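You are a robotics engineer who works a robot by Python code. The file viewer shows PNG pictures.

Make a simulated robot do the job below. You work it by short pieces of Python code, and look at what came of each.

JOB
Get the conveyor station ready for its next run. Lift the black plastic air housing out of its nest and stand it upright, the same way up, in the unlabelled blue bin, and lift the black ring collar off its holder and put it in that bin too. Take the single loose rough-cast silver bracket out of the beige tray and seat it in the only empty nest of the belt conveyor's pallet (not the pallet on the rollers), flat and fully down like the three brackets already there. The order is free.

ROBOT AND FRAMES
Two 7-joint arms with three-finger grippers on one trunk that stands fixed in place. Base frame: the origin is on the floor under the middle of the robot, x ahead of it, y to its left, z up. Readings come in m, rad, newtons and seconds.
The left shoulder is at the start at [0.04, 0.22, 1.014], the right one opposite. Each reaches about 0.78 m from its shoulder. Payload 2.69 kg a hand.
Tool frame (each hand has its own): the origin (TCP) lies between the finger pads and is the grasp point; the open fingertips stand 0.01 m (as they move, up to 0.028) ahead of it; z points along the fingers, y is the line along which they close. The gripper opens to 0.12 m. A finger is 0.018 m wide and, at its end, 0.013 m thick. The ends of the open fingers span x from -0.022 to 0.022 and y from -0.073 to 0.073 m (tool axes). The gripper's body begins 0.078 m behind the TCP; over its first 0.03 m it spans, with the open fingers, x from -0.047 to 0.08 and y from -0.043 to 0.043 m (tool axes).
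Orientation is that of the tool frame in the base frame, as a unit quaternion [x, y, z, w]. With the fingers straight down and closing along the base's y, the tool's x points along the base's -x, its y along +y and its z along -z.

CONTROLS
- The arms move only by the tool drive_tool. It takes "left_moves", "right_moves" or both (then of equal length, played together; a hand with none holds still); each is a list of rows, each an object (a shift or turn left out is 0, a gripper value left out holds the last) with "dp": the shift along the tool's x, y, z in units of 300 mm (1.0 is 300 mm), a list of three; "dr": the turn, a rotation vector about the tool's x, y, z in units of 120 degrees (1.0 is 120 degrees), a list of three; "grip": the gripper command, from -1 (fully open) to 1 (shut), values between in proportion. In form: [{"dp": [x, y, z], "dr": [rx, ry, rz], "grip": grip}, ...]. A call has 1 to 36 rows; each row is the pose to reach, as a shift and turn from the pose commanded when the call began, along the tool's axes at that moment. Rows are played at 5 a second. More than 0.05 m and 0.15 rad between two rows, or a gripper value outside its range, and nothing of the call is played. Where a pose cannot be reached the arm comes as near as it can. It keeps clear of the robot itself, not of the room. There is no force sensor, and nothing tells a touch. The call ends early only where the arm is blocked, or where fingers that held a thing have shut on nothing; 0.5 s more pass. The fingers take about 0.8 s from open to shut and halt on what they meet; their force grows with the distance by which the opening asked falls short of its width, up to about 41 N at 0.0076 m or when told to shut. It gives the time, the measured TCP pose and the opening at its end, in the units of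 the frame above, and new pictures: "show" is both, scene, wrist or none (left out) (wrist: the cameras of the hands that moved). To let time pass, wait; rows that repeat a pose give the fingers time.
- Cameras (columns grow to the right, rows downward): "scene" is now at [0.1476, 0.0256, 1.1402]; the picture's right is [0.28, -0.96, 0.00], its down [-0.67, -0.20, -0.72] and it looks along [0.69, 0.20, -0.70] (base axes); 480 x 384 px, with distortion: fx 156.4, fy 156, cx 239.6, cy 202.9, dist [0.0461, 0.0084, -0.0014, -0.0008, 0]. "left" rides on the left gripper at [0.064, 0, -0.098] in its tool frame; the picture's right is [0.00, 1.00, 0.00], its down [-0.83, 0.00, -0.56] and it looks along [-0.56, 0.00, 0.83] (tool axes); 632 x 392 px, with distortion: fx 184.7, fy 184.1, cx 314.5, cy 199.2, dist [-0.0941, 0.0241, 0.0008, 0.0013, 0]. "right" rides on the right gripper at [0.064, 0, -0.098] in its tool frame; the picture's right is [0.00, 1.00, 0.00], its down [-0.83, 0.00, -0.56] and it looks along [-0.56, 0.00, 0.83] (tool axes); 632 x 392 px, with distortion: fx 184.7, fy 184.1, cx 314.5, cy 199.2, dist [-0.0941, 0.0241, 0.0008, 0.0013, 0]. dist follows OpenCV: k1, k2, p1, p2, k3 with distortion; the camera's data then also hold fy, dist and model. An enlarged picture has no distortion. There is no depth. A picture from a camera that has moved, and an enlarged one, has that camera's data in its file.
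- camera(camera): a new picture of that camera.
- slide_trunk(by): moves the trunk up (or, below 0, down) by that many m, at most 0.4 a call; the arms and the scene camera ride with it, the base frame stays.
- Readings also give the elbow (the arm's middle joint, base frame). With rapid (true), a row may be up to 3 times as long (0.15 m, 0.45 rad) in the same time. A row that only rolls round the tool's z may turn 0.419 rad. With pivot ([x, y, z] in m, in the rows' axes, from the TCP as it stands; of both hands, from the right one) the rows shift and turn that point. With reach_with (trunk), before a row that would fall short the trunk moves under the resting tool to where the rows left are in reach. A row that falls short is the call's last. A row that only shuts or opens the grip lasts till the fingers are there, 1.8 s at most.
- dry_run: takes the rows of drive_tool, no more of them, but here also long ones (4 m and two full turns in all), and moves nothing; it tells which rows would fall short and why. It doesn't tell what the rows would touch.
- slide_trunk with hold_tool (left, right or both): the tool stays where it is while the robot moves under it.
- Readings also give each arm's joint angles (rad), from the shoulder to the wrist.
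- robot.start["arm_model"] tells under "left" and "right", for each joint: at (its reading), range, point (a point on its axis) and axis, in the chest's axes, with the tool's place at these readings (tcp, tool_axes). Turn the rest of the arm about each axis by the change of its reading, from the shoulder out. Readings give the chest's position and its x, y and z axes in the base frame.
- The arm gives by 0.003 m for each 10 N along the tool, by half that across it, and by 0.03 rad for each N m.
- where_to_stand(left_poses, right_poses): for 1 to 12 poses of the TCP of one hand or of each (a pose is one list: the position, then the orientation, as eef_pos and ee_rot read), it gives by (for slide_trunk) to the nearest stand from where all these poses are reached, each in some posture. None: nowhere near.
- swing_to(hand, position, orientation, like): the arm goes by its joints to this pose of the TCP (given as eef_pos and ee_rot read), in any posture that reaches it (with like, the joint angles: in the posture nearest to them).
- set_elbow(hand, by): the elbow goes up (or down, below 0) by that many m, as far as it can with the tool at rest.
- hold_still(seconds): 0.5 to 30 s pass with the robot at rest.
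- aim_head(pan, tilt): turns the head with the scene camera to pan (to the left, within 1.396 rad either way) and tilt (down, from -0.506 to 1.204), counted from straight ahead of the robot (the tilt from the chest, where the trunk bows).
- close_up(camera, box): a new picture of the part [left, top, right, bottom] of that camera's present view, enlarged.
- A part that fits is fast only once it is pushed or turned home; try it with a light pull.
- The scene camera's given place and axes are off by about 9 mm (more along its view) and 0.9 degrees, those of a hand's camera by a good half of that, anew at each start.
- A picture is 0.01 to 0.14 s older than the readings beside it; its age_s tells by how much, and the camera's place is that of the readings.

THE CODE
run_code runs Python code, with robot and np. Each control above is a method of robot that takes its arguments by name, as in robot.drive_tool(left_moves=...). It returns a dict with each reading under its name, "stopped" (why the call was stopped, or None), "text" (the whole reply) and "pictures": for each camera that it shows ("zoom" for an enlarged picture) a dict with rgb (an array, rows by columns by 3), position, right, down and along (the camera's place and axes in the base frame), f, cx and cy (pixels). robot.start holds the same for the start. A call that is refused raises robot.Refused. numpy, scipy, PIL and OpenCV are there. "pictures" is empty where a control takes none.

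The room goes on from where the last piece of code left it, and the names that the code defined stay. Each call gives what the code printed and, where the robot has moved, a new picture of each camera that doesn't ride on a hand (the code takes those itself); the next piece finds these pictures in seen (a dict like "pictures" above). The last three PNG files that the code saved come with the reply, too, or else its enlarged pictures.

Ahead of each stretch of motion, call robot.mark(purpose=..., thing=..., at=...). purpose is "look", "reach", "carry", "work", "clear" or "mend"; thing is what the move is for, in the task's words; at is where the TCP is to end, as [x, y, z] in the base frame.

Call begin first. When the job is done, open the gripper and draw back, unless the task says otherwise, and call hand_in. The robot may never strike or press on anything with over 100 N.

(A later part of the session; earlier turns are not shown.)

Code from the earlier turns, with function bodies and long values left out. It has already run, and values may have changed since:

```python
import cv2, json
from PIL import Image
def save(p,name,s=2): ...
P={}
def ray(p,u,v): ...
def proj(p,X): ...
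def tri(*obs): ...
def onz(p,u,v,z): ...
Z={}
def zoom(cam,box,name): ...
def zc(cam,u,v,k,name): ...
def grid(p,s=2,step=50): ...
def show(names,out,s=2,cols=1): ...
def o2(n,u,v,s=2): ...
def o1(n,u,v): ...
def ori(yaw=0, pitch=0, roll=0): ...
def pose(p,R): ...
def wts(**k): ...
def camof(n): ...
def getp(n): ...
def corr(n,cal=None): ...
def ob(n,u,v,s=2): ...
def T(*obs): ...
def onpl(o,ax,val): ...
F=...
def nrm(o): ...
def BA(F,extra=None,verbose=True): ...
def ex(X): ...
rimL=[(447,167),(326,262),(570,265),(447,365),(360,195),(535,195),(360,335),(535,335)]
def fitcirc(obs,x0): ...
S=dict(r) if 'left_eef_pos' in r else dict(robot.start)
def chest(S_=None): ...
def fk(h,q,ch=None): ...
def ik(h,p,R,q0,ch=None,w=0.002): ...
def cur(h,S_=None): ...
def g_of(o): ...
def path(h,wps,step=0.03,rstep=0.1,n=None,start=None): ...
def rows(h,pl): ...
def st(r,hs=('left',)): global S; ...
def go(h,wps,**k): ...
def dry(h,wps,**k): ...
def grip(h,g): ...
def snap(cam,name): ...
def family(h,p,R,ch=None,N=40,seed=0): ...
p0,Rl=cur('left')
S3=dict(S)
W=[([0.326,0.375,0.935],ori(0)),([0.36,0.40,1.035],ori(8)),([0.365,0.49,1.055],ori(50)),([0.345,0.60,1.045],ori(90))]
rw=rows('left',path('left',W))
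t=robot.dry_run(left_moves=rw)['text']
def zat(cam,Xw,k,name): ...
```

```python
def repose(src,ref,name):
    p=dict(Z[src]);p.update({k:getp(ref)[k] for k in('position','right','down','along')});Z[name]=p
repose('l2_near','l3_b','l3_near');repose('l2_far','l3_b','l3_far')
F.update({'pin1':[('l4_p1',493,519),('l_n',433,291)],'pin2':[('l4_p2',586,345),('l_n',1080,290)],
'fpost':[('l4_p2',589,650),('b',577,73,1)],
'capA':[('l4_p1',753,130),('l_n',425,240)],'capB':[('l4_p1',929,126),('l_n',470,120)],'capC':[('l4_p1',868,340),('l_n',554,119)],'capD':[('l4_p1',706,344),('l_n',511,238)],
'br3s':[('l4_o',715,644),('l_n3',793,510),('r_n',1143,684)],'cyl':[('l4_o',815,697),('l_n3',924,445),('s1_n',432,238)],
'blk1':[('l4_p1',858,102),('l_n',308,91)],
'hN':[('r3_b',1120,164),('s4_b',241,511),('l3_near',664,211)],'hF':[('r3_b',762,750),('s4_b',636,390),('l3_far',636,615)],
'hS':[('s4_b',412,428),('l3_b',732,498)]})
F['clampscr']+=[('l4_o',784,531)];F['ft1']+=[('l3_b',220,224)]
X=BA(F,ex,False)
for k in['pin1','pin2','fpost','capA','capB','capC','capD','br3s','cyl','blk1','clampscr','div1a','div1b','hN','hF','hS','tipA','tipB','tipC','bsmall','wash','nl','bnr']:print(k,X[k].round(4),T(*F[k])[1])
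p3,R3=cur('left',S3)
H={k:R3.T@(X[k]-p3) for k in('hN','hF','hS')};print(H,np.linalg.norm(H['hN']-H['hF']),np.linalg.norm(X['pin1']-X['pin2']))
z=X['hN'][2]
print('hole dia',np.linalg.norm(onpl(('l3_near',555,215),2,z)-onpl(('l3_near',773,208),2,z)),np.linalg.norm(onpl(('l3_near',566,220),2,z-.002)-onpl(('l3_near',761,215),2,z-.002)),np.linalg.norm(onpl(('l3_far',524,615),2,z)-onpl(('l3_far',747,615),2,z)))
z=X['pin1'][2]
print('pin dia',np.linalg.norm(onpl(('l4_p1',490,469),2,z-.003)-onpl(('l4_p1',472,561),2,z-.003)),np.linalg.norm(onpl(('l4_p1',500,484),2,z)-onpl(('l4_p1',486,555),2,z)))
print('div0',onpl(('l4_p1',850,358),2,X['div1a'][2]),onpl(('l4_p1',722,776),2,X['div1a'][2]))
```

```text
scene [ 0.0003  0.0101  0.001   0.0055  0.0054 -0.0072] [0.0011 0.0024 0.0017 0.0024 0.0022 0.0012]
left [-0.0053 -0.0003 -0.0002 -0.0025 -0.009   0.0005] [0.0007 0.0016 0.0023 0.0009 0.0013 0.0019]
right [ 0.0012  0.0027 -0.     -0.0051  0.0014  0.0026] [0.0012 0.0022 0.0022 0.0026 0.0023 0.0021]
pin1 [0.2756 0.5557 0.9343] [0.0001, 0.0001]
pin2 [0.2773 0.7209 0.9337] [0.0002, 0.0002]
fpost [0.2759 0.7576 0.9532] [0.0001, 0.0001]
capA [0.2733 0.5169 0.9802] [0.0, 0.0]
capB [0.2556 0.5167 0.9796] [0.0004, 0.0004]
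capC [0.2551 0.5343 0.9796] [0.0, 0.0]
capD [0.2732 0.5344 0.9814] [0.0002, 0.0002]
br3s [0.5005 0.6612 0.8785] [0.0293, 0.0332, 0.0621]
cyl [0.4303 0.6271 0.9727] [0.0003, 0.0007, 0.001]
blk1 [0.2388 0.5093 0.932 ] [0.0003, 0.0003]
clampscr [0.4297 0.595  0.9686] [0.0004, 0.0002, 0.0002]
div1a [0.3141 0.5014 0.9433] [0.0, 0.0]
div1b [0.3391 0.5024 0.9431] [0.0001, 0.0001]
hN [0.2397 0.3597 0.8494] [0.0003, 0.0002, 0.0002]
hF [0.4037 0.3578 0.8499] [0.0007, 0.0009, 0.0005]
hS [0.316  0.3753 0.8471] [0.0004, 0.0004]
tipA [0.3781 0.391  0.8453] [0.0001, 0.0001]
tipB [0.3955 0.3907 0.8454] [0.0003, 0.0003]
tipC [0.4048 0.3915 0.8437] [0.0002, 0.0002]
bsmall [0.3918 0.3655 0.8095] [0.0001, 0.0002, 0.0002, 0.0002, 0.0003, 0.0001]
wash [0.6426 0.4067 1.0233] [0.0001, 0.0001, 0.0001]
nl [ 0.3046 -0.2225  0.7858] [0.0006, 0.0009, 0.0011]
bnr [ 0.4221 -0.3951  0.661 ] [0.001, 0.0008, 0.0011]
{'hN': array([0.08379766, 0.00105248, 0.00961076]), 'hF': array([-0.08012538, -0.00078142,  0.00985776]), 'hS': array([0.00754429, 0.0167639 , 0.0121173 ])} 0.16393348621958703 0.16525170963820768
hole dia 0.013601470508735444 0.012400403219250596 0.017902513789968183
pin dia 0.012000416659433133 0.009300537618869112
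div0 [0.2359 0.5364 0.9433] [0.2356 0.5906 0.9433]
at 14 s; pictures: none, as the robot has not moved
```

```python
F['br3s']=F['br3s'][:2]
def ex2(X): return ex(X)+[(np.linalg.norm(X['pin1']-X['pin2'])-np.linalg.norm(X['hN']-X['hF']))/.0003]
X=BA(F,ex2,False)
for k in['pin1','pin2','capC','br3s','div1a']:print(k,X[k].round(4),T(*F[k])[1])
H={k:R3.T@(X[k]-p3) for k in('hN','hF','hS')};print(H)
dp=X['pin2']-X['pin1'];dh=ori(0)@(H['hF']-H['hN'])
yawN=np.degrees(np.arctan2(dp[1],dp[0])-np.arctan2(dh[1],dh[0]));RN=ori(yawN)
pN=(X['pin1']+X['pin2'])/2-RN@(H['hN']+H['hF'])/2;print(yawN,pN)
robot.mark(purpose='carry',thing='loose silver bracket',at=[float(pN[0]),float(pN[1]),0.962])
r=go('left',[([pN[0]+0.008,pN[1]-0.003,1.035],RN),([pN[0],pN[1],1.018],RN),([pN[0],pN[1],0.978],RN,None,1.3)],step=0.018)
def lookN(t):
    zc('left',322,60,4,t+'_near');zc('left',316,185,1.5,t+'_b');show([t+'_near'],'o1.png');show([t+'_b'],'o2.png')
    p,R=cur('left');print('err',(p+R@H['hN']-X['pin1']).round(4),(p+R@H['hF']-X['pin2']).round(4))
lookN('l5');zat('scene',[0.3,0.62,0.95],5,'s5');show(['s5'],'o3.png')
```

```text
scene [ 0.0003  0.0101  0.0011  0.0056  0.0046 -0.0078] [0.0011 0.0023 0.0017 0.0023 0.0022 0.0011]
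left [-0.0047 -0.0003 -0.0004 -0.0024 -0.0084 -0.0008] [0.0006 0.0016 0.0022 0.0009 0.0013 0.0018]
right [ 0.0025  0.0017 -0.0006 -0.0072 -0.0004  0.0031] [0.0012 0.0022 0.0022 0.0026 0.0022 0.0021]
pin1 [0.2754 0.5554 0.9354] [0.0001, 0.0001]
pin2 [0.2769 0.7197 0.9351] [0.0001, 0.0001]
capC [0.255  0.5341 0.9804] [0.0, 0.0]
br3s [0.4661 0.6325 0.9378] [0.0, 0.0]
div1a [0.3138 0.5019 0.9432] [0.0, 0.0]
{'hN': array([0.08392576, 0.00162019, 0.00986273]), 'hF': array([-8.03144946e-02, -8.47510453e-06,  1.00071923e-02]), 'hS': array([0.007421  , 0.01750735, 0.01247818])}
90.03957533879652 [0.27693678 0.63934484 0.94514773]
t 16.6 stopped None chest [0.0226, 0.0009, 1.0207] [0.9331, -0.0001, -0.3595]
left [0.2767 0.6409 0.9768] x [-0.003 -1.    -0.001] z [-0.001  0.001 -1.   ] open 0.0561 q [2.679, 0.461, -1.471, 1.033, 0.78, -1.56, 0.115] elb [0.2255, 0.3739, 1.1809]
l5_near (389, 632, 3) {'f': 627.1, 'cx': 289.3, 'cy': 704.1}
l5_b (389, 632, 3) {'f': 248.6, 'cx': 315.5, 'cy': 216.2}
err [-0.0005  0.0016  0.0315] [0.     0.0016 0.0318]
s5 (384, 480, 3) {'f': 785.9, 'cx': 288.0, 'cy': 397.9}
at 17 s; pictures: scene, o2.png, s5.png, o3.png
```

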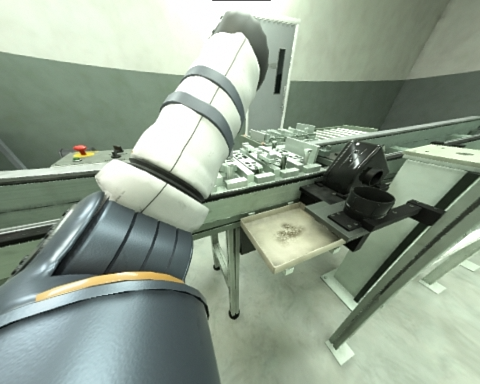

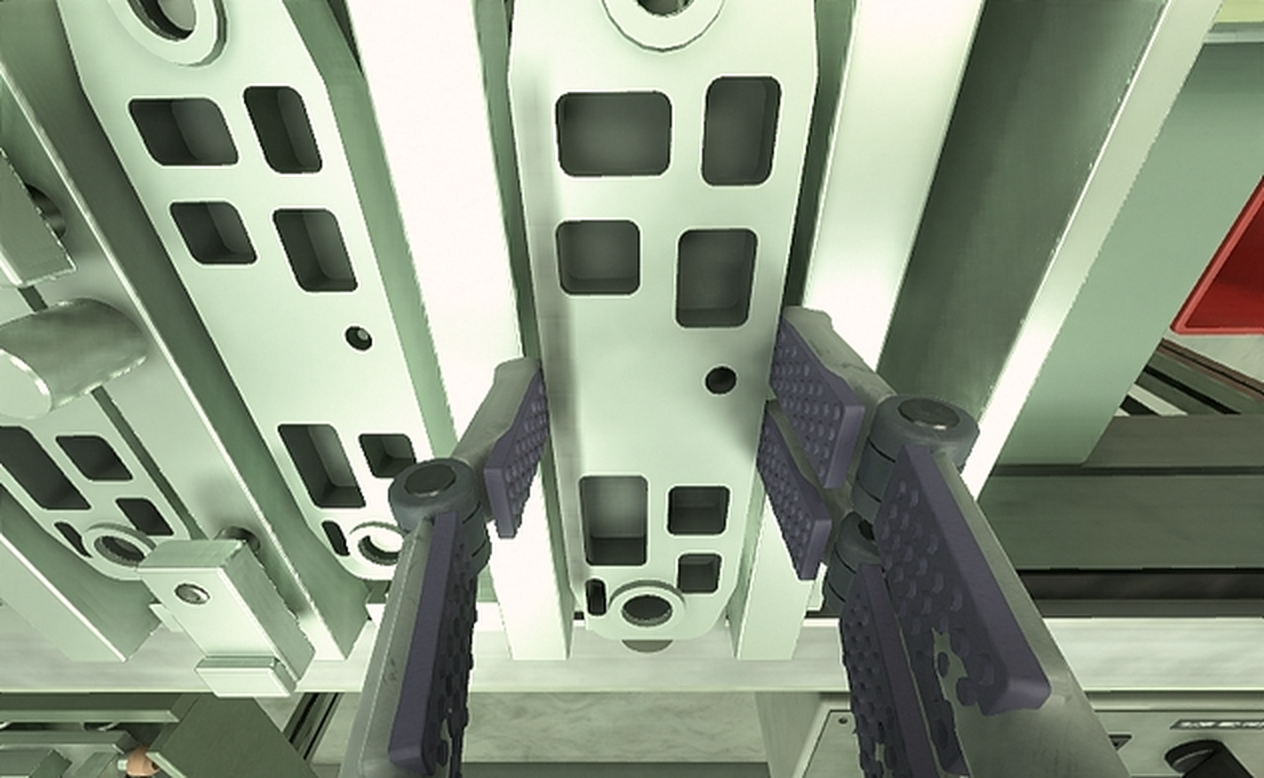

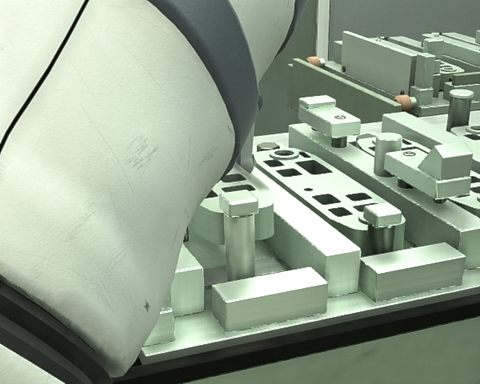

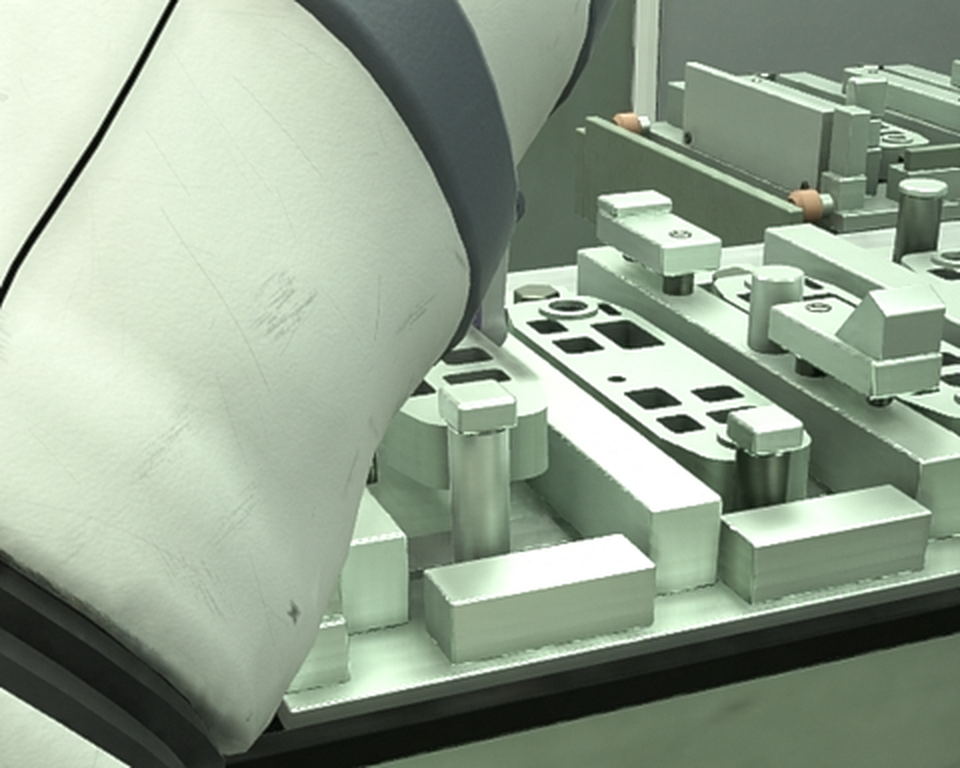

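```python
def overlay(n,pts,out,s=2):
    im=grid(getp(n),s).copy()
    for q in pts:
        u,v=(proj(corr(n),q)[0]+.5)*s-.5;print(n,np.round(q,4),round(u,1),round(v,1))
        cv2.drawMarker(im,(int(round(u)),int(round(v))),(255,0,0),cv2.MARKER_CROSS,14,1)
    Image.fromarray(im).save(out)
zc('left',320,262,5,'l5_far')
overlay('l5_near',[X['pin1'],X['capC'],X['capD']],'o1.png');overlay('l5_far',[X['pin2'],X['fpost']],'o2.png')
```

```text
l5_far (389, 632, 3) {'f': 871.2, 'cx': 289.2, 'cy': -112.1}
l5_near [0.2754 0.5554 0.9354] 642.7 271.6
l5_near [0.255  0.5341 0.9804] 1157.1 -587.5
l5_near [0.273  0.5342 0.9822] 748.4 -604.7
l5_far [0.2769 0.7197 0.9351] 626.3 145.2
l5_far [0.2755 0.7561 0.9545] 639.4 494.2
at 17 s; pictures: l5_far.png, o1.png, o2.png
```

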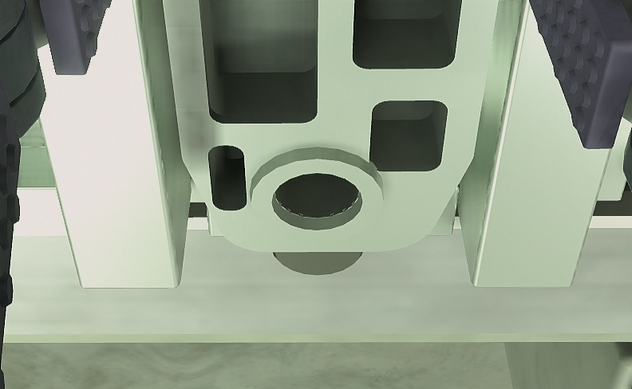

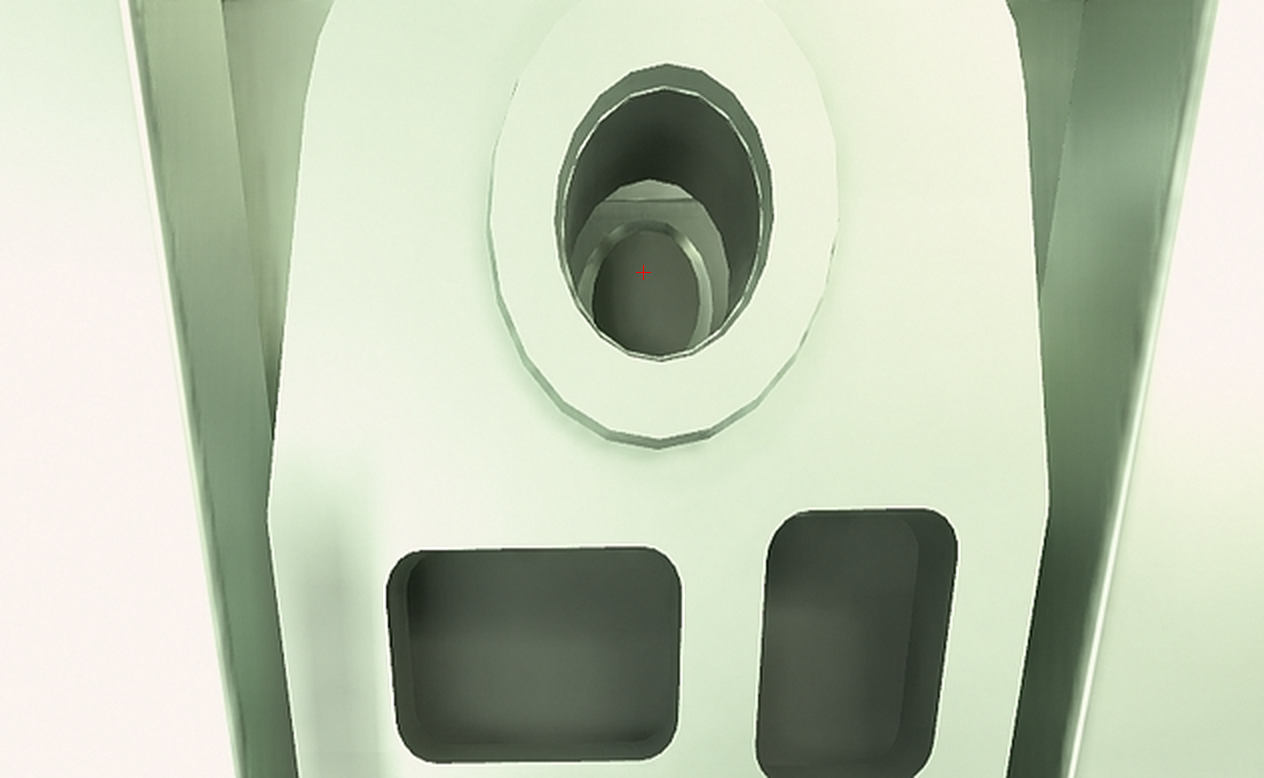

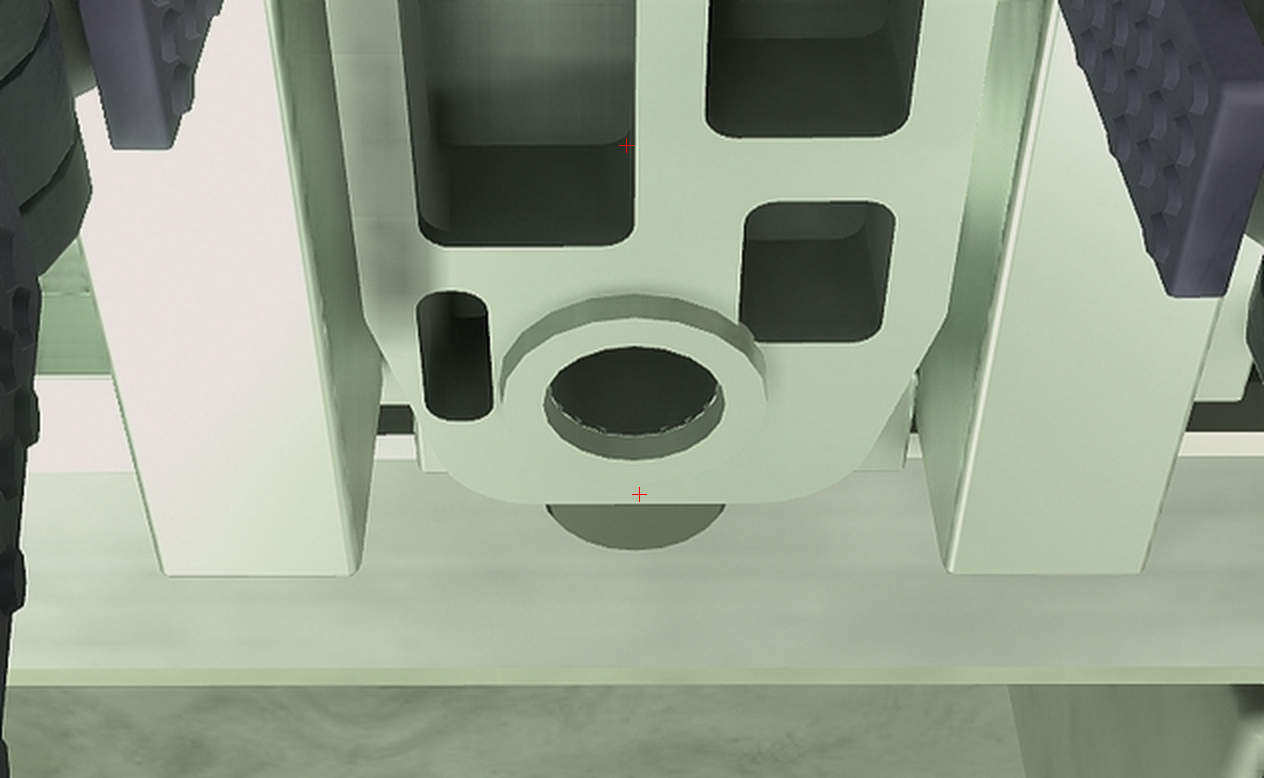

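```python
p5,R5=cur('left')
r=go('left',[([p5[0]+0.0002,p5[1],0.9615],R5)],n=5)
lookN('l6');zat('scene',[0.3,0.62,0.95],6,'s6');zc('left',322,180,3,'l6_f');show(['l6_near'],'o1.png');show(['l6_f'],'o2.png');show(['s6'],'o3.png')
```

```text
t 17.7 stopped None chest [0.0221, 0.0005, 1.0208] [0.9334, 0.0, -0.3589]
left [0.2769 0.641  0.9621] x [-0.003 -1.    -0.001] z [ 0.001  0.001 -1.   ] open 0.0561 q [2.663, 0.456, -1.449, 1.073, 0.787, -1.518, 0.103] elb [0.2285, 0.3746, 1.1773]
l6_near (389, 632, 3) {'f': 627.1, 'cx': 289.3, 'cy': 704.1}
l6_b (389, 632, 3) {'f': 248.6, 'cx': 315.5, 'cy': 216.2}
err [-0.0003  0.0017  0.0168] [0.0003 0.0017 0.0171]
s6 (384, 480, 3) {'f': 942.5, 'cx': 297.1, 'cy': 439.9}
l6_f (389, 632, 3) {'f': 523.7, 'cx': 293.4, 'cy': 253.3}
at 18 s; pictures: scene, o1.png, o2.png, o3.png
```

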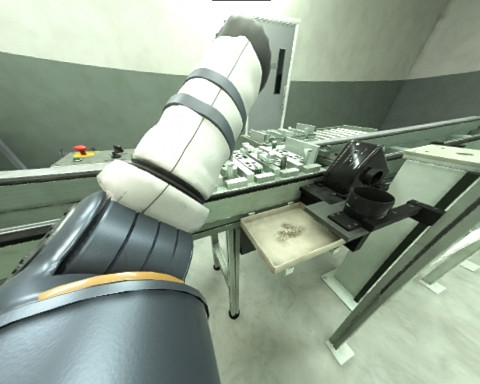

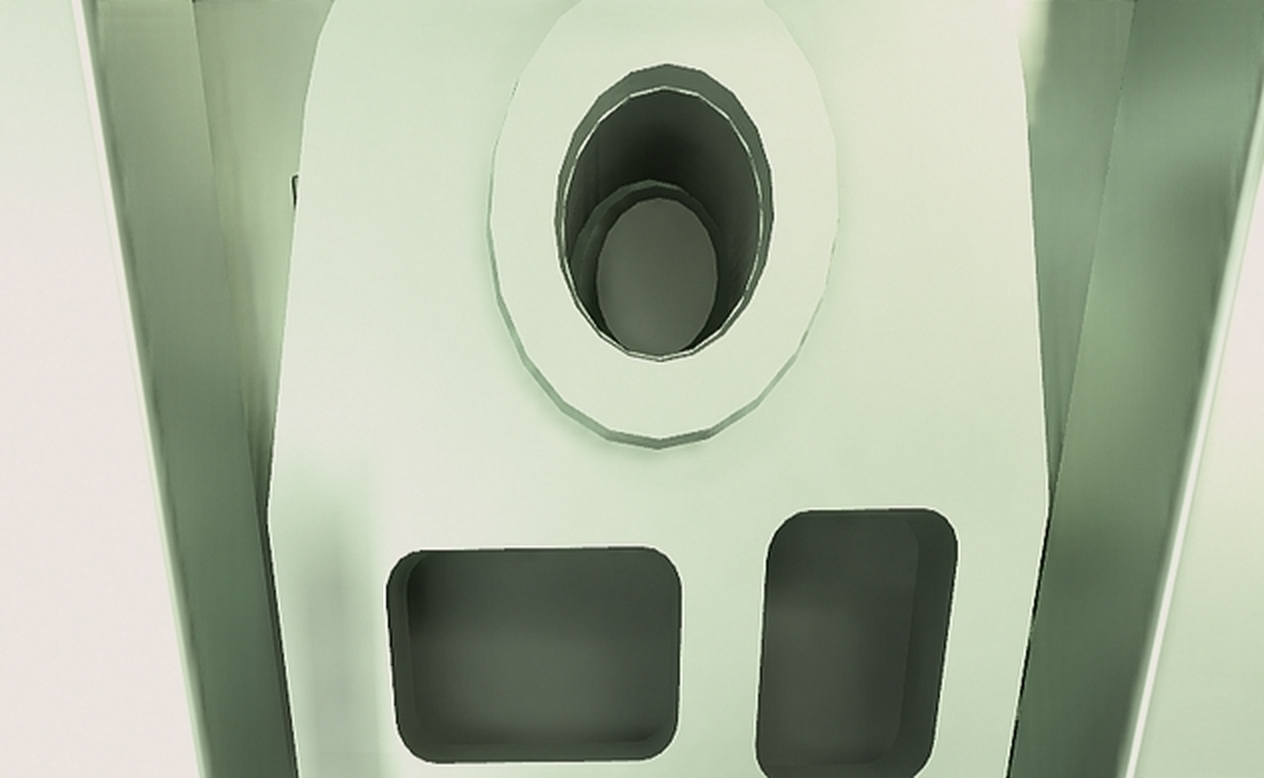

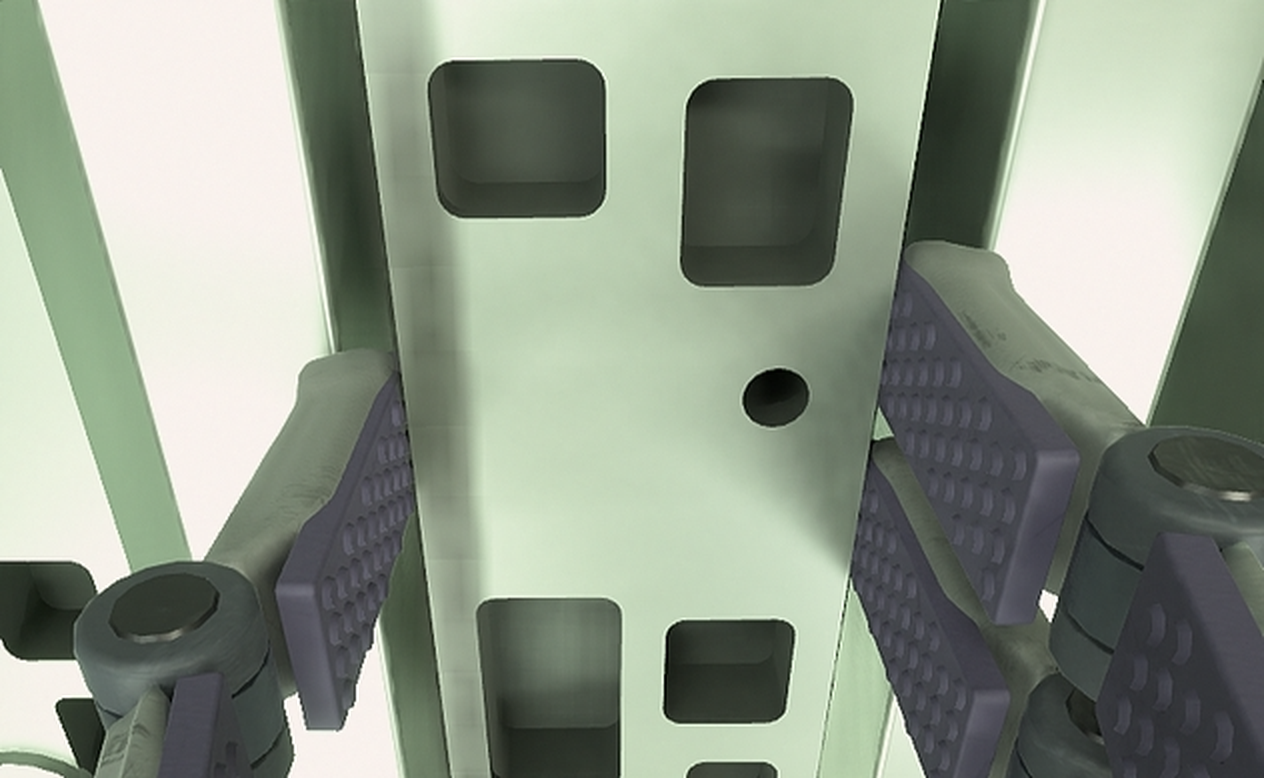

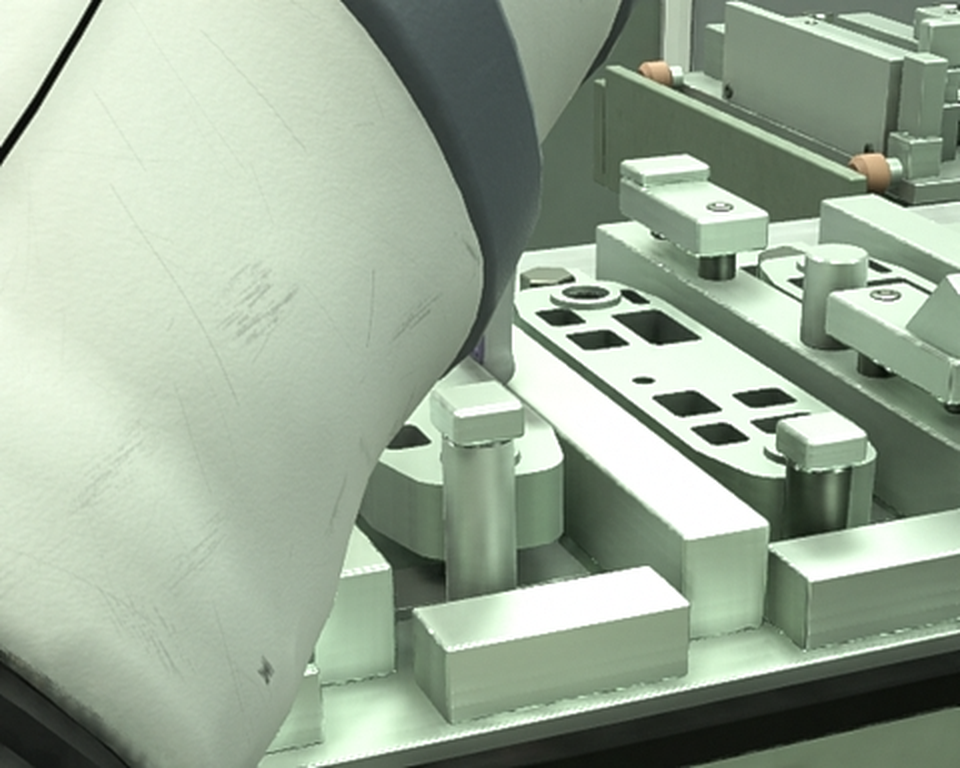

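```python
p6,R6=cur('left')
robot.mark(purpose='carry',thing='loose silver bracket',at=p6.tolist())
r=grip('left',g_of(0.064))
zc('left',322,60,4,'l7_near');zc('left',270,150,1.3,'l7_b');zat('scene',[0.3,0.62,0.95],6,'s7');zc('left',320,250,5,'l7_far')
show(['l7_near','l7_far'],'o1.png');show(['l7_b'],'o2.png');show(['s7'],'o3.png')
```

```text
t 18.5 stopped None chest [0.0204, 0.0007, 1.0222] [0.9333, 0.0001, -0.359]
left [0.2776 0.6383 0.9621] x [-0.003 -1.    -0.004] z [ 0.004  0.004 -1.   ] open 0.0637 q [2.662, 0.454, -1.447, 1.077, 0.789, -1.515, 0.103] elb [0.2286, 0.3739, 1.1759]
l7_near (389, 632, 3) {'f': 627.1, 'cx': 289.3, 'cy': 704.1}
l7_b (389, 632, 3) {'f': 216.7, 'cx': 371.2, 'cy': 257.7}
s7 (384, 480, 3) {'f': 942.5, 'cx': 297.6, 'cy': 439.9}
l7_far (389, 632, 3) {'f': 881.7, 'cx': 288.8, 'cy': -55.6}
at 18 s; pictures: scene, o1.png, o2.png, o3.png
```

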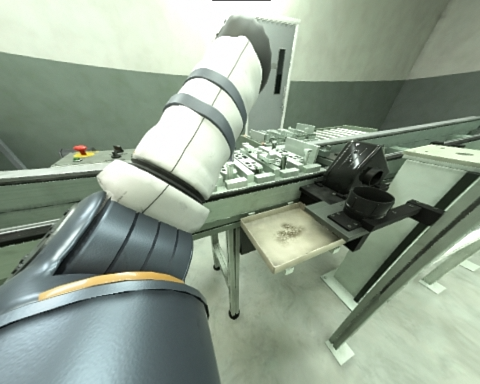

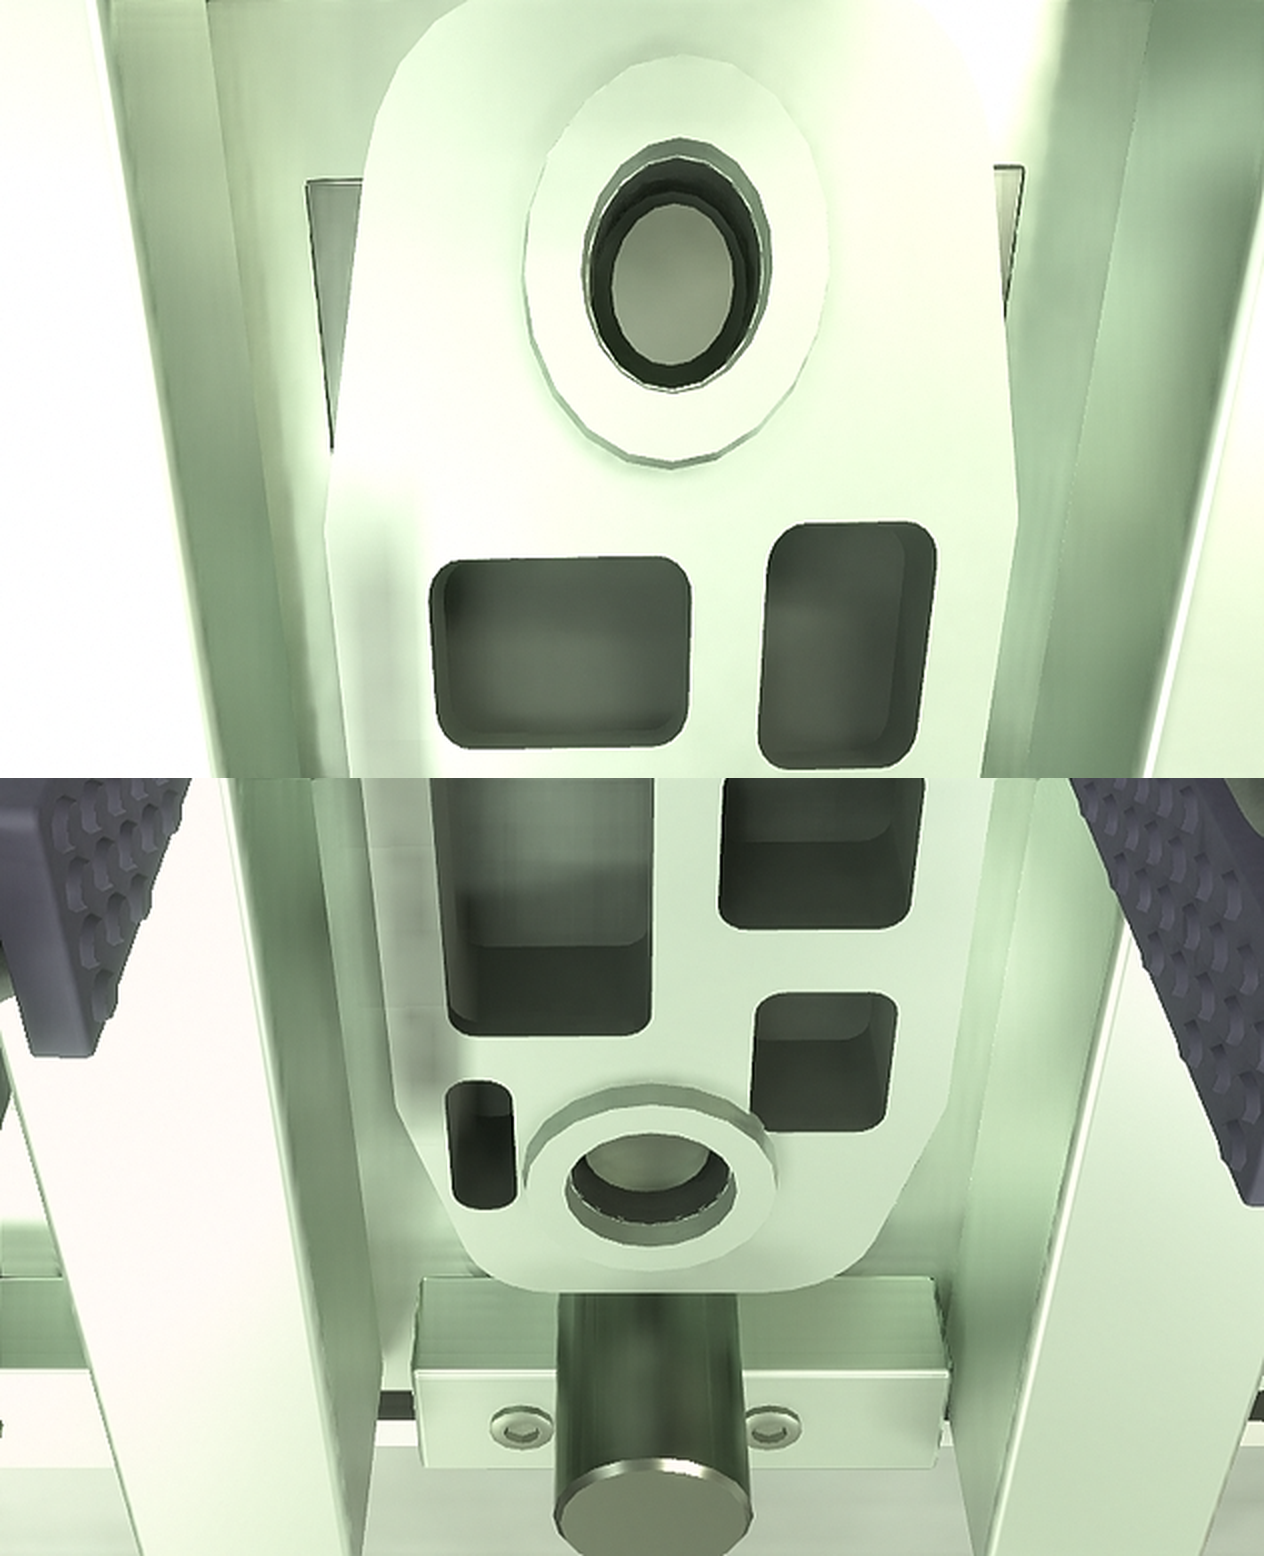

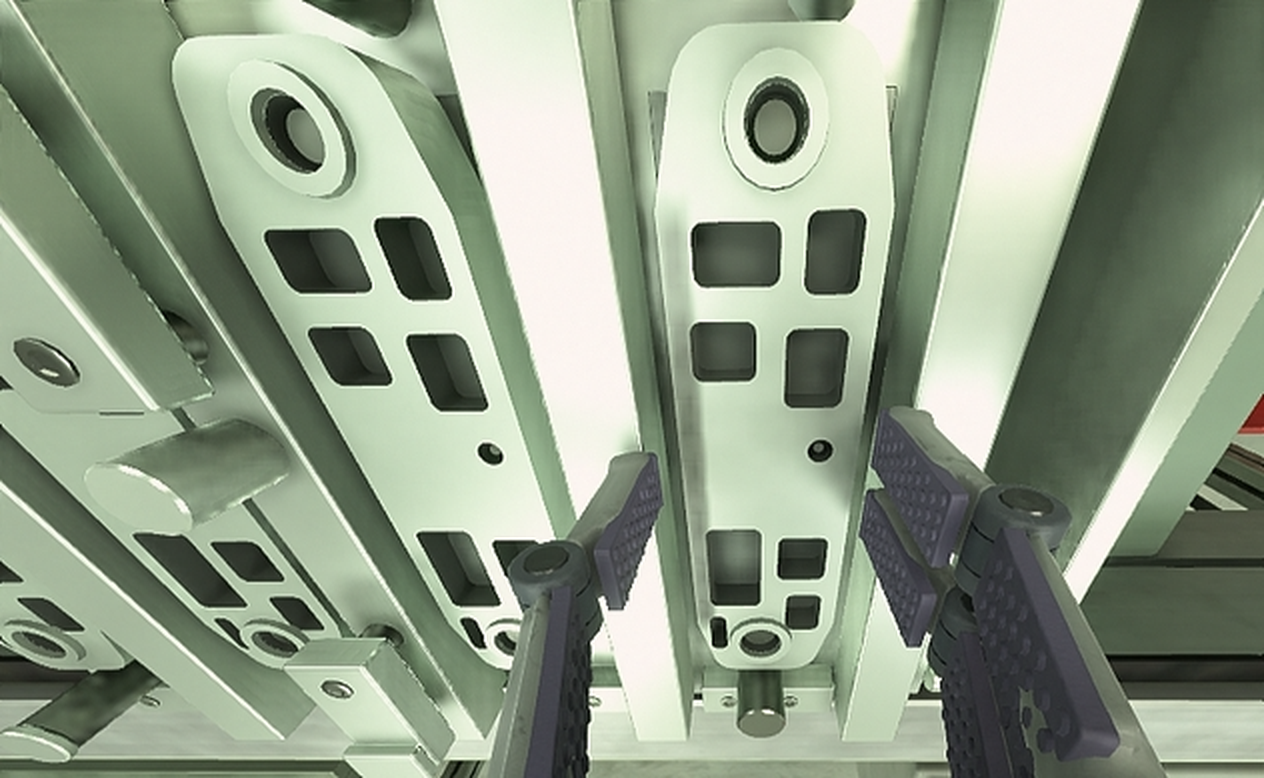

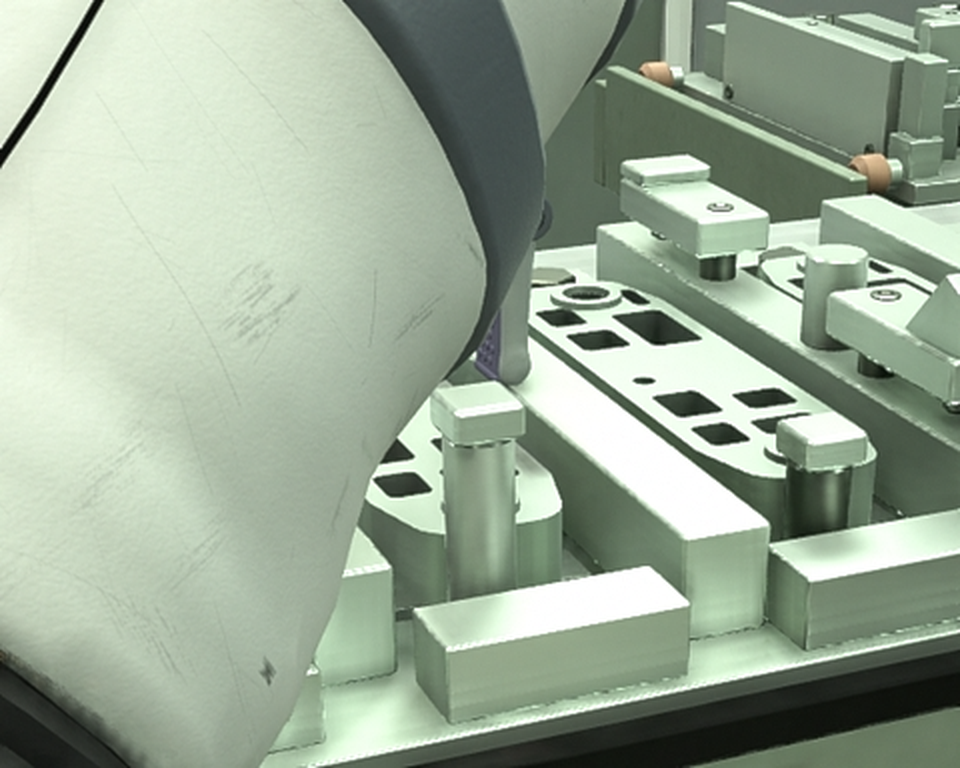

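```python
for nm,pts in [('mine',[(776,119),(819,450),(733,567),(718,632),(736,254)]),('nb',[(287,130),(490,453),(457,569),(473,634),(318,261)])]:
    q=[onpl(('l7_b',u,v),2,0.9405 if i==0 else 0.938) for i,(u,v) in enumerate(pts)];print(nm,q,[round(float(np.linalg.norm(a-q[0])),4) for a in q[1:]])
def orf(yaw,pitch,roll=0): return ori(yaw,pitch,roll)@np.diag([-1.,-1,1])
print('housing');family('left',[0.67,0.398,0.988],orf(0,43))
print('pre');family('left',[0.60,0.398,1.06],orf(0,43))
print('bin');family('left',[0.45,-0.268,0.77],orf(-61.5,43))
print('collar');family('right',[0.535,0.263,0.935],orf(45,52))
print('collar bin');family('right',[0.55,-0.22,0.70],orf(28.5,52))
print(wts(left_poses=[pose([0.67,0.398,0.988],orf(0,43))]),wts(left_poses=[pose([0.45,-0.268,0.77],orf(-61.5,43))]),wts(right_poses=[pose([0.535,0.263,0.935],orf(45,52))]),wts(right_poses=[pose([0.55,-0.22,0.70],orf(28.5,52))]))
```

```text
mine [array([0.2751, 0.5562, 0.9405]), array([0.2592, 0.6324, 0.938 ]), array([0.2869, 0.6799, 0.938 ]), array([0.294 , 0.7155, 0.938 ]), array([0.2839, 0.5802, 0.938 ])] [0.0779, 0.1243, 0.1604, 0.0257]
nb [array([0.378 , 0.5568, 0.9405]), array([0.362 , 0.6329, 0.938 ]), array([0.3908, 0.6806, 0.938 ]), array([0.3978, 0.7168, 0.938 ]), array([0.387 , 0.5807, 0.938 ])] [0.0778, 0.1245, 0.1612, 0.0257]
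housing
   [2.66, 0.3, -0.17, 0.89, 0.3, -0.67, 2.62] [0.265 0.311 1.177] margin 0.31
   [2.66, 0.3, -0.16, 0.89, -2.86, 0.67, -0.52] [0.265 0.312 1.177] margin 0.0
   [2.6, 0.14, -0.53, 0.89, -2.31, 0.77, -0.76] [0.28  0.276 1.172] margin 0.37
   [2.65, 0.48, 0.23, 0.89, 2.8, 0.67, -0.21] [0.254 0.349 1.166] margin 0.06
   [2.64, 0.52, 0.34, 0.89, -0.5, -0.7, 3.0] [0.253 0.358 1.161] margin 0.0
   [2.47, -0.0, -0.94, 0.89, 1.33, -0.95, 2.26] [0.298 0.243 1.149] margin 0.4
   [2.55, 0.65, 0.72, 0.89, 2.18, 0.8, 0.04] [0.25  0.383 1.137] margin 0.42
   [2.35, -0.06, -1.24, 0.89, -1.51, 1.09, -0.9] [0.31  0.229 1.124] margin 0.34
   [-0.69, 2.42, -2.13, 0.89, 1.92, 0.9, 0.11] [0.251 0.395 1.117] margin 0.14
   [-0.85, 2.38, -1.76, 0.89, -1.5, -1.03, -3.0] [0.256 0.402 1.09 ] margin 0.0
   [2.25, 0.77, 1.47, 0.89, -1.57, -1.06, -3.0] [0.258 0.403 1.083] margin 0.0
   [2.12, 0.76, 1.78, 0.89, 1.37, 1.17, 0.13] [0.264 0.402 1.062] margin 0.78
   [1.95, 0.71, 2.18, 0.89, 1.1, 1.3, 0.08] [0.275 0.393 1.035] margin 0.39
   [1.94, 0.01, -2.22, 0.89, -0.62, 1.49, -0.67] [0.33  0.245 1.032] margin 0.34
   [1.83, 0.61, 2.55, 0.89, 0.82, 1.42, -0.01] [0.287 0.376 1.013] margin 0.01
   [1.83, 0.12, -2.57, 0.89, -0.28, 1.57, -0.52] [0.327 0.271 1.008] margin 0.0
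pre
   [2.97, 0.16, -0.43, 1.21, -2.57, 0.74, -0.72] [0.208 0.279 1.246] margin 0.0
   [2.93, 0.09, -0.55, 1.21, 0.76, -0.79, 2.32] [0.218 0.261 1.243] margin 0.04
   [2.91, 0.06, -0.6, 1.21, -2.31, 0.81, -0.85] [0.221 0.255 1.241] margin 0.06
   [2.69, -0.14, -1.07, 1.21, 1.38, -1.1, 2.11] [0.261 0.205 1.205] margin 0.26
   [2.87, 0.81, 0.7, 1.21, 2.02, 0.95, 0.2] [0.184 0.419 1.174] margin 0.1
   [2.53, -0.2, -1.36, 1.21, -1.5, 1.29, -1.04] [0.284 0.19  1.172] margin 0.2
   [-0.33, 2.29, -2.3, 1.21, 1.91, 1.01, 0.23] [0.188 0.426 1.161] margin 0.26
   [-0.38, 2.27, -2.21, 1.21, -1.29, -1.05, -2.89] [0.19  0.43  1.153] margin 0.11
   [2.75, 0.88, 0.95, 1.21, 1.83, 1.06, 0.25] [0.191 0.431 1.151] margin 0.22
   [2.57, 0.93, 1.28, 1.21, 1.64, 1.19, 0.28] [0.201 0.439 1.124] margin 0.39
   [2.44, 0.95, 1.5, 1.21, -1.61, -1.27, -2.86] [0.209 0.441 1.107] margin 0.14
   [-0.81, 2.2, -1.44, 1.21, -1.71, -1.34, -2.87] [0.216 0.441 1.092] margin 0.13
   [2.28, 0.94, 1.78, 1.21, 1.39, 1.37, 0.27] [0.219 0.44  1.086] margin 0.64
   [-0.93, 2.21, -1.24, 1.21, 1.33, 1.42, 0.26] [0.225 0.438 1.077] margin 0.22
   [2.1, 0.9, 2.11, 1.21, -1.92, -1.5, -2.91] [0.235 0.433 1.061] margin 0.09
   [2.03, 0.87, 2.24, 1.21, 1.14, 1.55, 0.21] [0.242 0.429 1.051] margin 0.32
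   [1.89, 0.76, 2.56, 1.21, 0.93, 1.68, 0.13] [0.261 0.411 1.028] margin 0.01
   [1.89, 0.07, -2.57, 1.21, -0.36, 1.9, -0.6] [0.329 0.258 1.024] margin 0.0
bin
   [2.18, -0.4, 0.91, 1.16, 1.62, 0.32, 0.69] [0.295 0.087 1.06 ] margin 0.0
   [2.11, -0.36, 1.01, 1.16, -1.65, -0.41, -2.45] [0.302 0.097 1.045] margin 0.05
   [1.99, -0.3, 1.18, 1.16, 1.34, 0.54, 0.64] [0.31  0.111 1.018] margin 0.1
   [1.79, -0.25, 1.45, 1.16, -2.02, -0.75, -2.62] [0.311 0.123 0.971] margin 0.16
   [1.78, -0.24, 1.46, 1.16, 1.11, 0.75, 0.52] [0.311 0.123 0.969] margin 0.16
   [1.59, -0.25, 1.71, 1.16, -2.22, -0.92, -2.76] [0.299 0.123 0.925] margin 0.15
   [1.53, -0.26, 1.8, 1.16, 0.85, 0.97, 0.32] [0.293 0.12  0.911] margin 0.14
   [1.25, -0.37, 2.18, 1.16, 0.53, 1.17, 0.05] [0.252 0.093 0.861] margin 0.03
collar
   [2.44, -0.4, 0.98, 0.98, 1.87, 0.46, 0.71] [ 0.274 -0.085  1.126] margin 0.01
   [2.43, -0.39, 1.0, 0.98, -1.31, -0.48, -2.43] [ 0.276 -0.087  1.124] margin 0.01
   [2.32, -0.34, 1.18, 0.98, 1.59, 0.59, 0.75] [ 0.29  -0.098  1.105] margin 0.06
   [2.18, -0.3, 1.42, 0.98, -1.8, -0.74, -2.42] [ 0.302 -0.107  1.076] margin 0.1
   [2.02, -0.3, 1.68, 0.98, -2.05, -0.9, -2.5] [ 0.308 -0.107  1.039] margin 0.1
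   [1.97, -0.3, 1.75, 0.98, 1.02, 0.94, 0.61] [ 0.308 -0.106  1.03 ] margin 0.1
   [1.72, -0.4, 2.18, 0.98, 0.63, 1.15, 0.4] [ 0.295 -0.084  0.975] margin 0.0
collar bin
   [2.31, 0.17, -0.12, 1.72, 2.28, -0.79, 0.26] [ 0.317 -0.272  1.092] margin 0.57
   [2.31, 0.28, -0.02, 1.72, -0.87, 0.7, -3.0] [ 0.31  -0.301  1.091] margin 0.0
   [2.28, 0.03, -0.26, 1.72, -0.83, 0.91, -2.75] [ 0.322 -0.235  1.086] margin 0.25
   [2.16, 0.77, 0.55, 1.72, 2.61, -0.31, -0.74] [ 0.258 -0.412  1.04 ] margin 0.25
   [-1.0, 2.35, -2.55, 1.72, -0.47, 0.3, 2.32] [ 0.255 -0.416  1.035] margin 0.02
   [2.08, -0.35, -0.69, 1.72, -0.65, 1.22, -2.37] [ 0.319 -0.137  1.034] margin 0.05
   [2.12, 0.82, 0.63, 1.72, -0.4, 0.29, 2.22] [ 0.251 -0.42   1.03 ] margin 0.78
   [2.07, 0.85, 0.71, 1.72, 2.86, -0.27, -1.09] [ 0.245 -0.427  1.022] margin 0.0
   [2.05, 0.87, 0.76, 1.72, -0.2, 0.26, 1.95] [ 0.242 -0.43   1.016] margin 0.8
   [-1.15, 2.23, -2.3, 1.72, -0.04, 0.26, 1.74] [ 0.236 -0.436  1.006] margin 0.0
   [1.86, 0.96, 1.04, 1.72, 0.25, 0.27, 1.35] [ 0.224 -0.445  0.987] margin 0.8
   [1.85, 0.97, 1.05, 1.72, -2.86, -0.27, -1.82] [ 0.223 -0.445  0.985] margin 0.0
   [1.48, 1.02, 1.57, 1.72, -2.44, -0.38, -2.46] [ 0.197 -0.453  0.936] margin 0.42
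   [1.26, 1.01, 1.86, 1.72, 0.8, 0.46, 0.47] [ 0.184 -0.451  0.91 ] margin 0.71
   [1.24, 1.0, 1.89, 1.72, -2.33, -0.47, -2.7] [ 0.182 -0.45   0.906] margin 0.31
   [1.01, 0.93, 2.22, 1.72, 0.87, 0.59, 0.24] [ 0.167 -0.44   0.872] margin 0.35
   [0.85, 0.83, 2.48, 1.72, 0.87, 0.71, 0.07] [ 0.155 -0.423  0.84 ] margin 0.09
   [0.8, -0.26, -2.57, 1.72, 0.33, 1.47, -1.02] [ 0.18  -0.158  0.766] margin 0.0
by: 0.0 by: 0.0 by: -0.1 by: 0.0
at 18 s; pictures: scene
```

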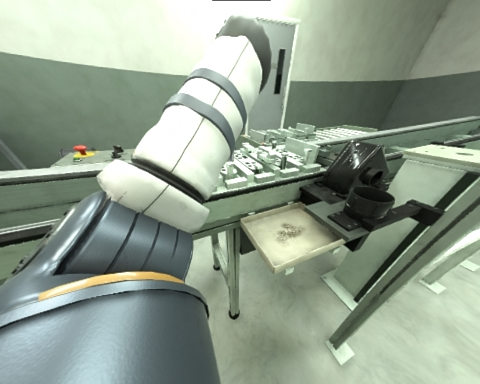

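```python
rimobs=[('l_hc',u,v) for u,v in rimL[:4]]+[('s_c',264,205),('s_c',621,172),('s_c',455,117),('s_c',420,262)]
cc,_=fitcirc(rimobs,[.53,.27,.95,.04]);print(cc,_)
# heights on the collar's near side
a,d=ray(*ob('s_c',470,400))
for nm,u,v,rad in [('band top',470,418,.043),('band bot',470,440,.042),('holder base',450,500,.033)]:
    a,d=ray(*ob('s_c',u,v));ts=np.linspace(.3,.6,3000);q=a+np.outer(ts,d);i=np.argmax(np.hypot(*(q[:,:2]-cc[:2]).T)<rad);print(nm,q[i].round(4))
for yw in(35,45,55,65):
    print(yw,[(pt,robot.where_to_stand(right_poses=[pose([cc[0],cc[1],0.932],ori(yw,pt))])['by']) for pt in(45,48,52,56,60,65)])
bc=(X['nl']+X['fl']+X['fr']+X['nr'])/4;bu=X['fl']-X['nl']+X['fr']-X['nr'];bu[2]=0;bu/=np.linalg.norm(bu);bv=np.array([bu[1],-bu[0],0]);byaw=np.degrees(np.arctan2(bu[1],bu[0]));print(bc,byaw)
def B_(u,v,z): q=bc+u*bu+v*bv;q[2]=z;return q
def dryw(h,W): print(robot.dry_run(**{h+'_moves':rows(h,[(np.array(w[0]),w[1],None) for w in W])})['text'])
for pt in (50,55,60):
    Rc=ori(45,pt);pc=np.array([cc[0],cc[1],0.932])
    dryw('right',[(pc-0.08*Rc[:,2],Rc),(pc,Rc),(pc+[0,0,0.05],Rc),([0.5,0.1,0.99],ori(40,pt)),(B_(0.05,0,0.88),ori(byaw,45)),(B_(0.07,0,0.69),ori(byaw,45))])
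```

```text
[0.5378 0.2656 0.9472 0.0417] [-0.0002 -0.0002  0.0003 -0.0007 -0.0005  0.0003  0.0005  0.0004]
band top [0.4995 0.2462 0.9093]
band bot [0.4999 0.2476 0.9031]
holder base [0.5054 0.2598 0.8815]
35 [(45, None), (48, None), (52, None), (56, -0.1), (60, -0.1), (65, -0.1)]
45 [(45, None), (48, None), (52, -0.1), (56, -0.1), (60, -0.1), (65, 0.0)]
55 [(45, None), (48, None), (52, 0.0), (56, 0.0), (60, 0.0), (65, 0.0)]
65 [(45, None), (48, None), (52, None), (56, 0.0), (60, 0.0), (65, -0.1)]
[ 0.48674597 -0.25284077  0.78566601] 28.307549957608874
right hand would fall short: row 3 (row 3: the arm would meet the robot's body; short by 0.02 m and 0.0 rad; another posture of the arm reaches the last pose; with reach_with the robot looks for a place from which the rows are in reach)
every row is in reach
every row is in reach
at 18 s; pictures: scene
```

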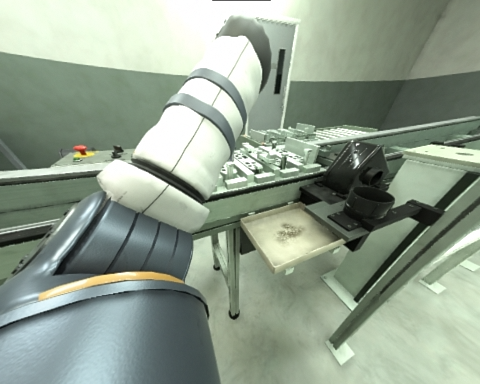

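```python
p7,R7=cur('left')
robot.mark(purpose='clear',thing='loose silver bracket',at=[0.31,0.59,1.08])
r=go('left',[(p7+[0,0,0.035],R7,0.07),([0.31,0.59,1.08],R7,0.12)])
zc('left',316,170,1.3,'l8_b')
robot.mark(purpose='look',thing='black ring collar',at=cur('right')[0].tolist())
r=robot.aim_head(pan=0.2,tilt=0.7);st(r,())
Rc=ori(50,55);pc=np.array([cc[0],cc[1],0.932])
dryw('right',[(pc-0.085*Rc[:,2],Rc),(pc,Rc),(pc+[0,0,0.05],Rc),([0.5,0.1,0.99],ori(40,55)),(B_(0.05,0,0.88),ori(byaw,47)),(B_(0.07,0,0.69),ori(byaw,47))])
robot.mark(purpose='reach',thing='black ring collar',at=pc.tolist())
W=[(pc-0.15*Rc[:,2]+[0,0,0.01],ori(42,48)),(pc-0.085*Rc[:,2],Rc)]
t=robot.dry_run(right_moves=rows('right',path('right',W)))['text'];print(t)
if 'every row' in t:
    r=go('right',W)
    snap('right','r9');zc('right',316,200,1.5,'r9_c');zat('scene',cc[:3],3,'s9')
    show(['l8_b'],'o1.png');show(['r9_c'],'o2.png');show(['s9'],'o3.png')
```

```text
t 20.3 stopped None chest [0.0207, 0.001, 1.0222] [0.9332, -0.0001, -0.3594]
left [0.3091 0.5932 1.0786] x [-0.    -1.    -0.004] z [-0.004  0.004 -1.   ] open 0.1198 q [2.787, 0.394, -1.492, 0.759, 0.716, -1.841, 0.326] elb [0.2107, 0.3586, 1.206]
l8_b (389, 632, 3) {'f': 218.1, 'cx': 315.9, 'cy': 231.7}
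t 21.9 stopped None chest [0.0207, 0.0009, 1.0222] [0.9332, 0.0, -0.3593]
every row is in reach
every row is in reach
t 25.5 stopped None chest [0.0207, 0.0009, 1.0224] [0.9333, 0.0, -0.359]
right [0.4904 0.2146 0.9813] x [-0.367 -0.445 -0.817] z [ 0.522  0.628 -0.577] open 0.12 q [2.454, -0.049, 1.278, 1.449, -1.749, -0.592, 0.942] elb [0.2956, -0.1767, 1.15]
r9_c (389, 632, 3) {'f': 248.5, 'cx': 315.6, 'cy': 194.2}
s9 (384, 480, 3) {'f': 478.6, 'cx': 408.5, 'cy': 327.5}
at 26 s; pictures: scene, o1.png, o2.png, o3.png
```

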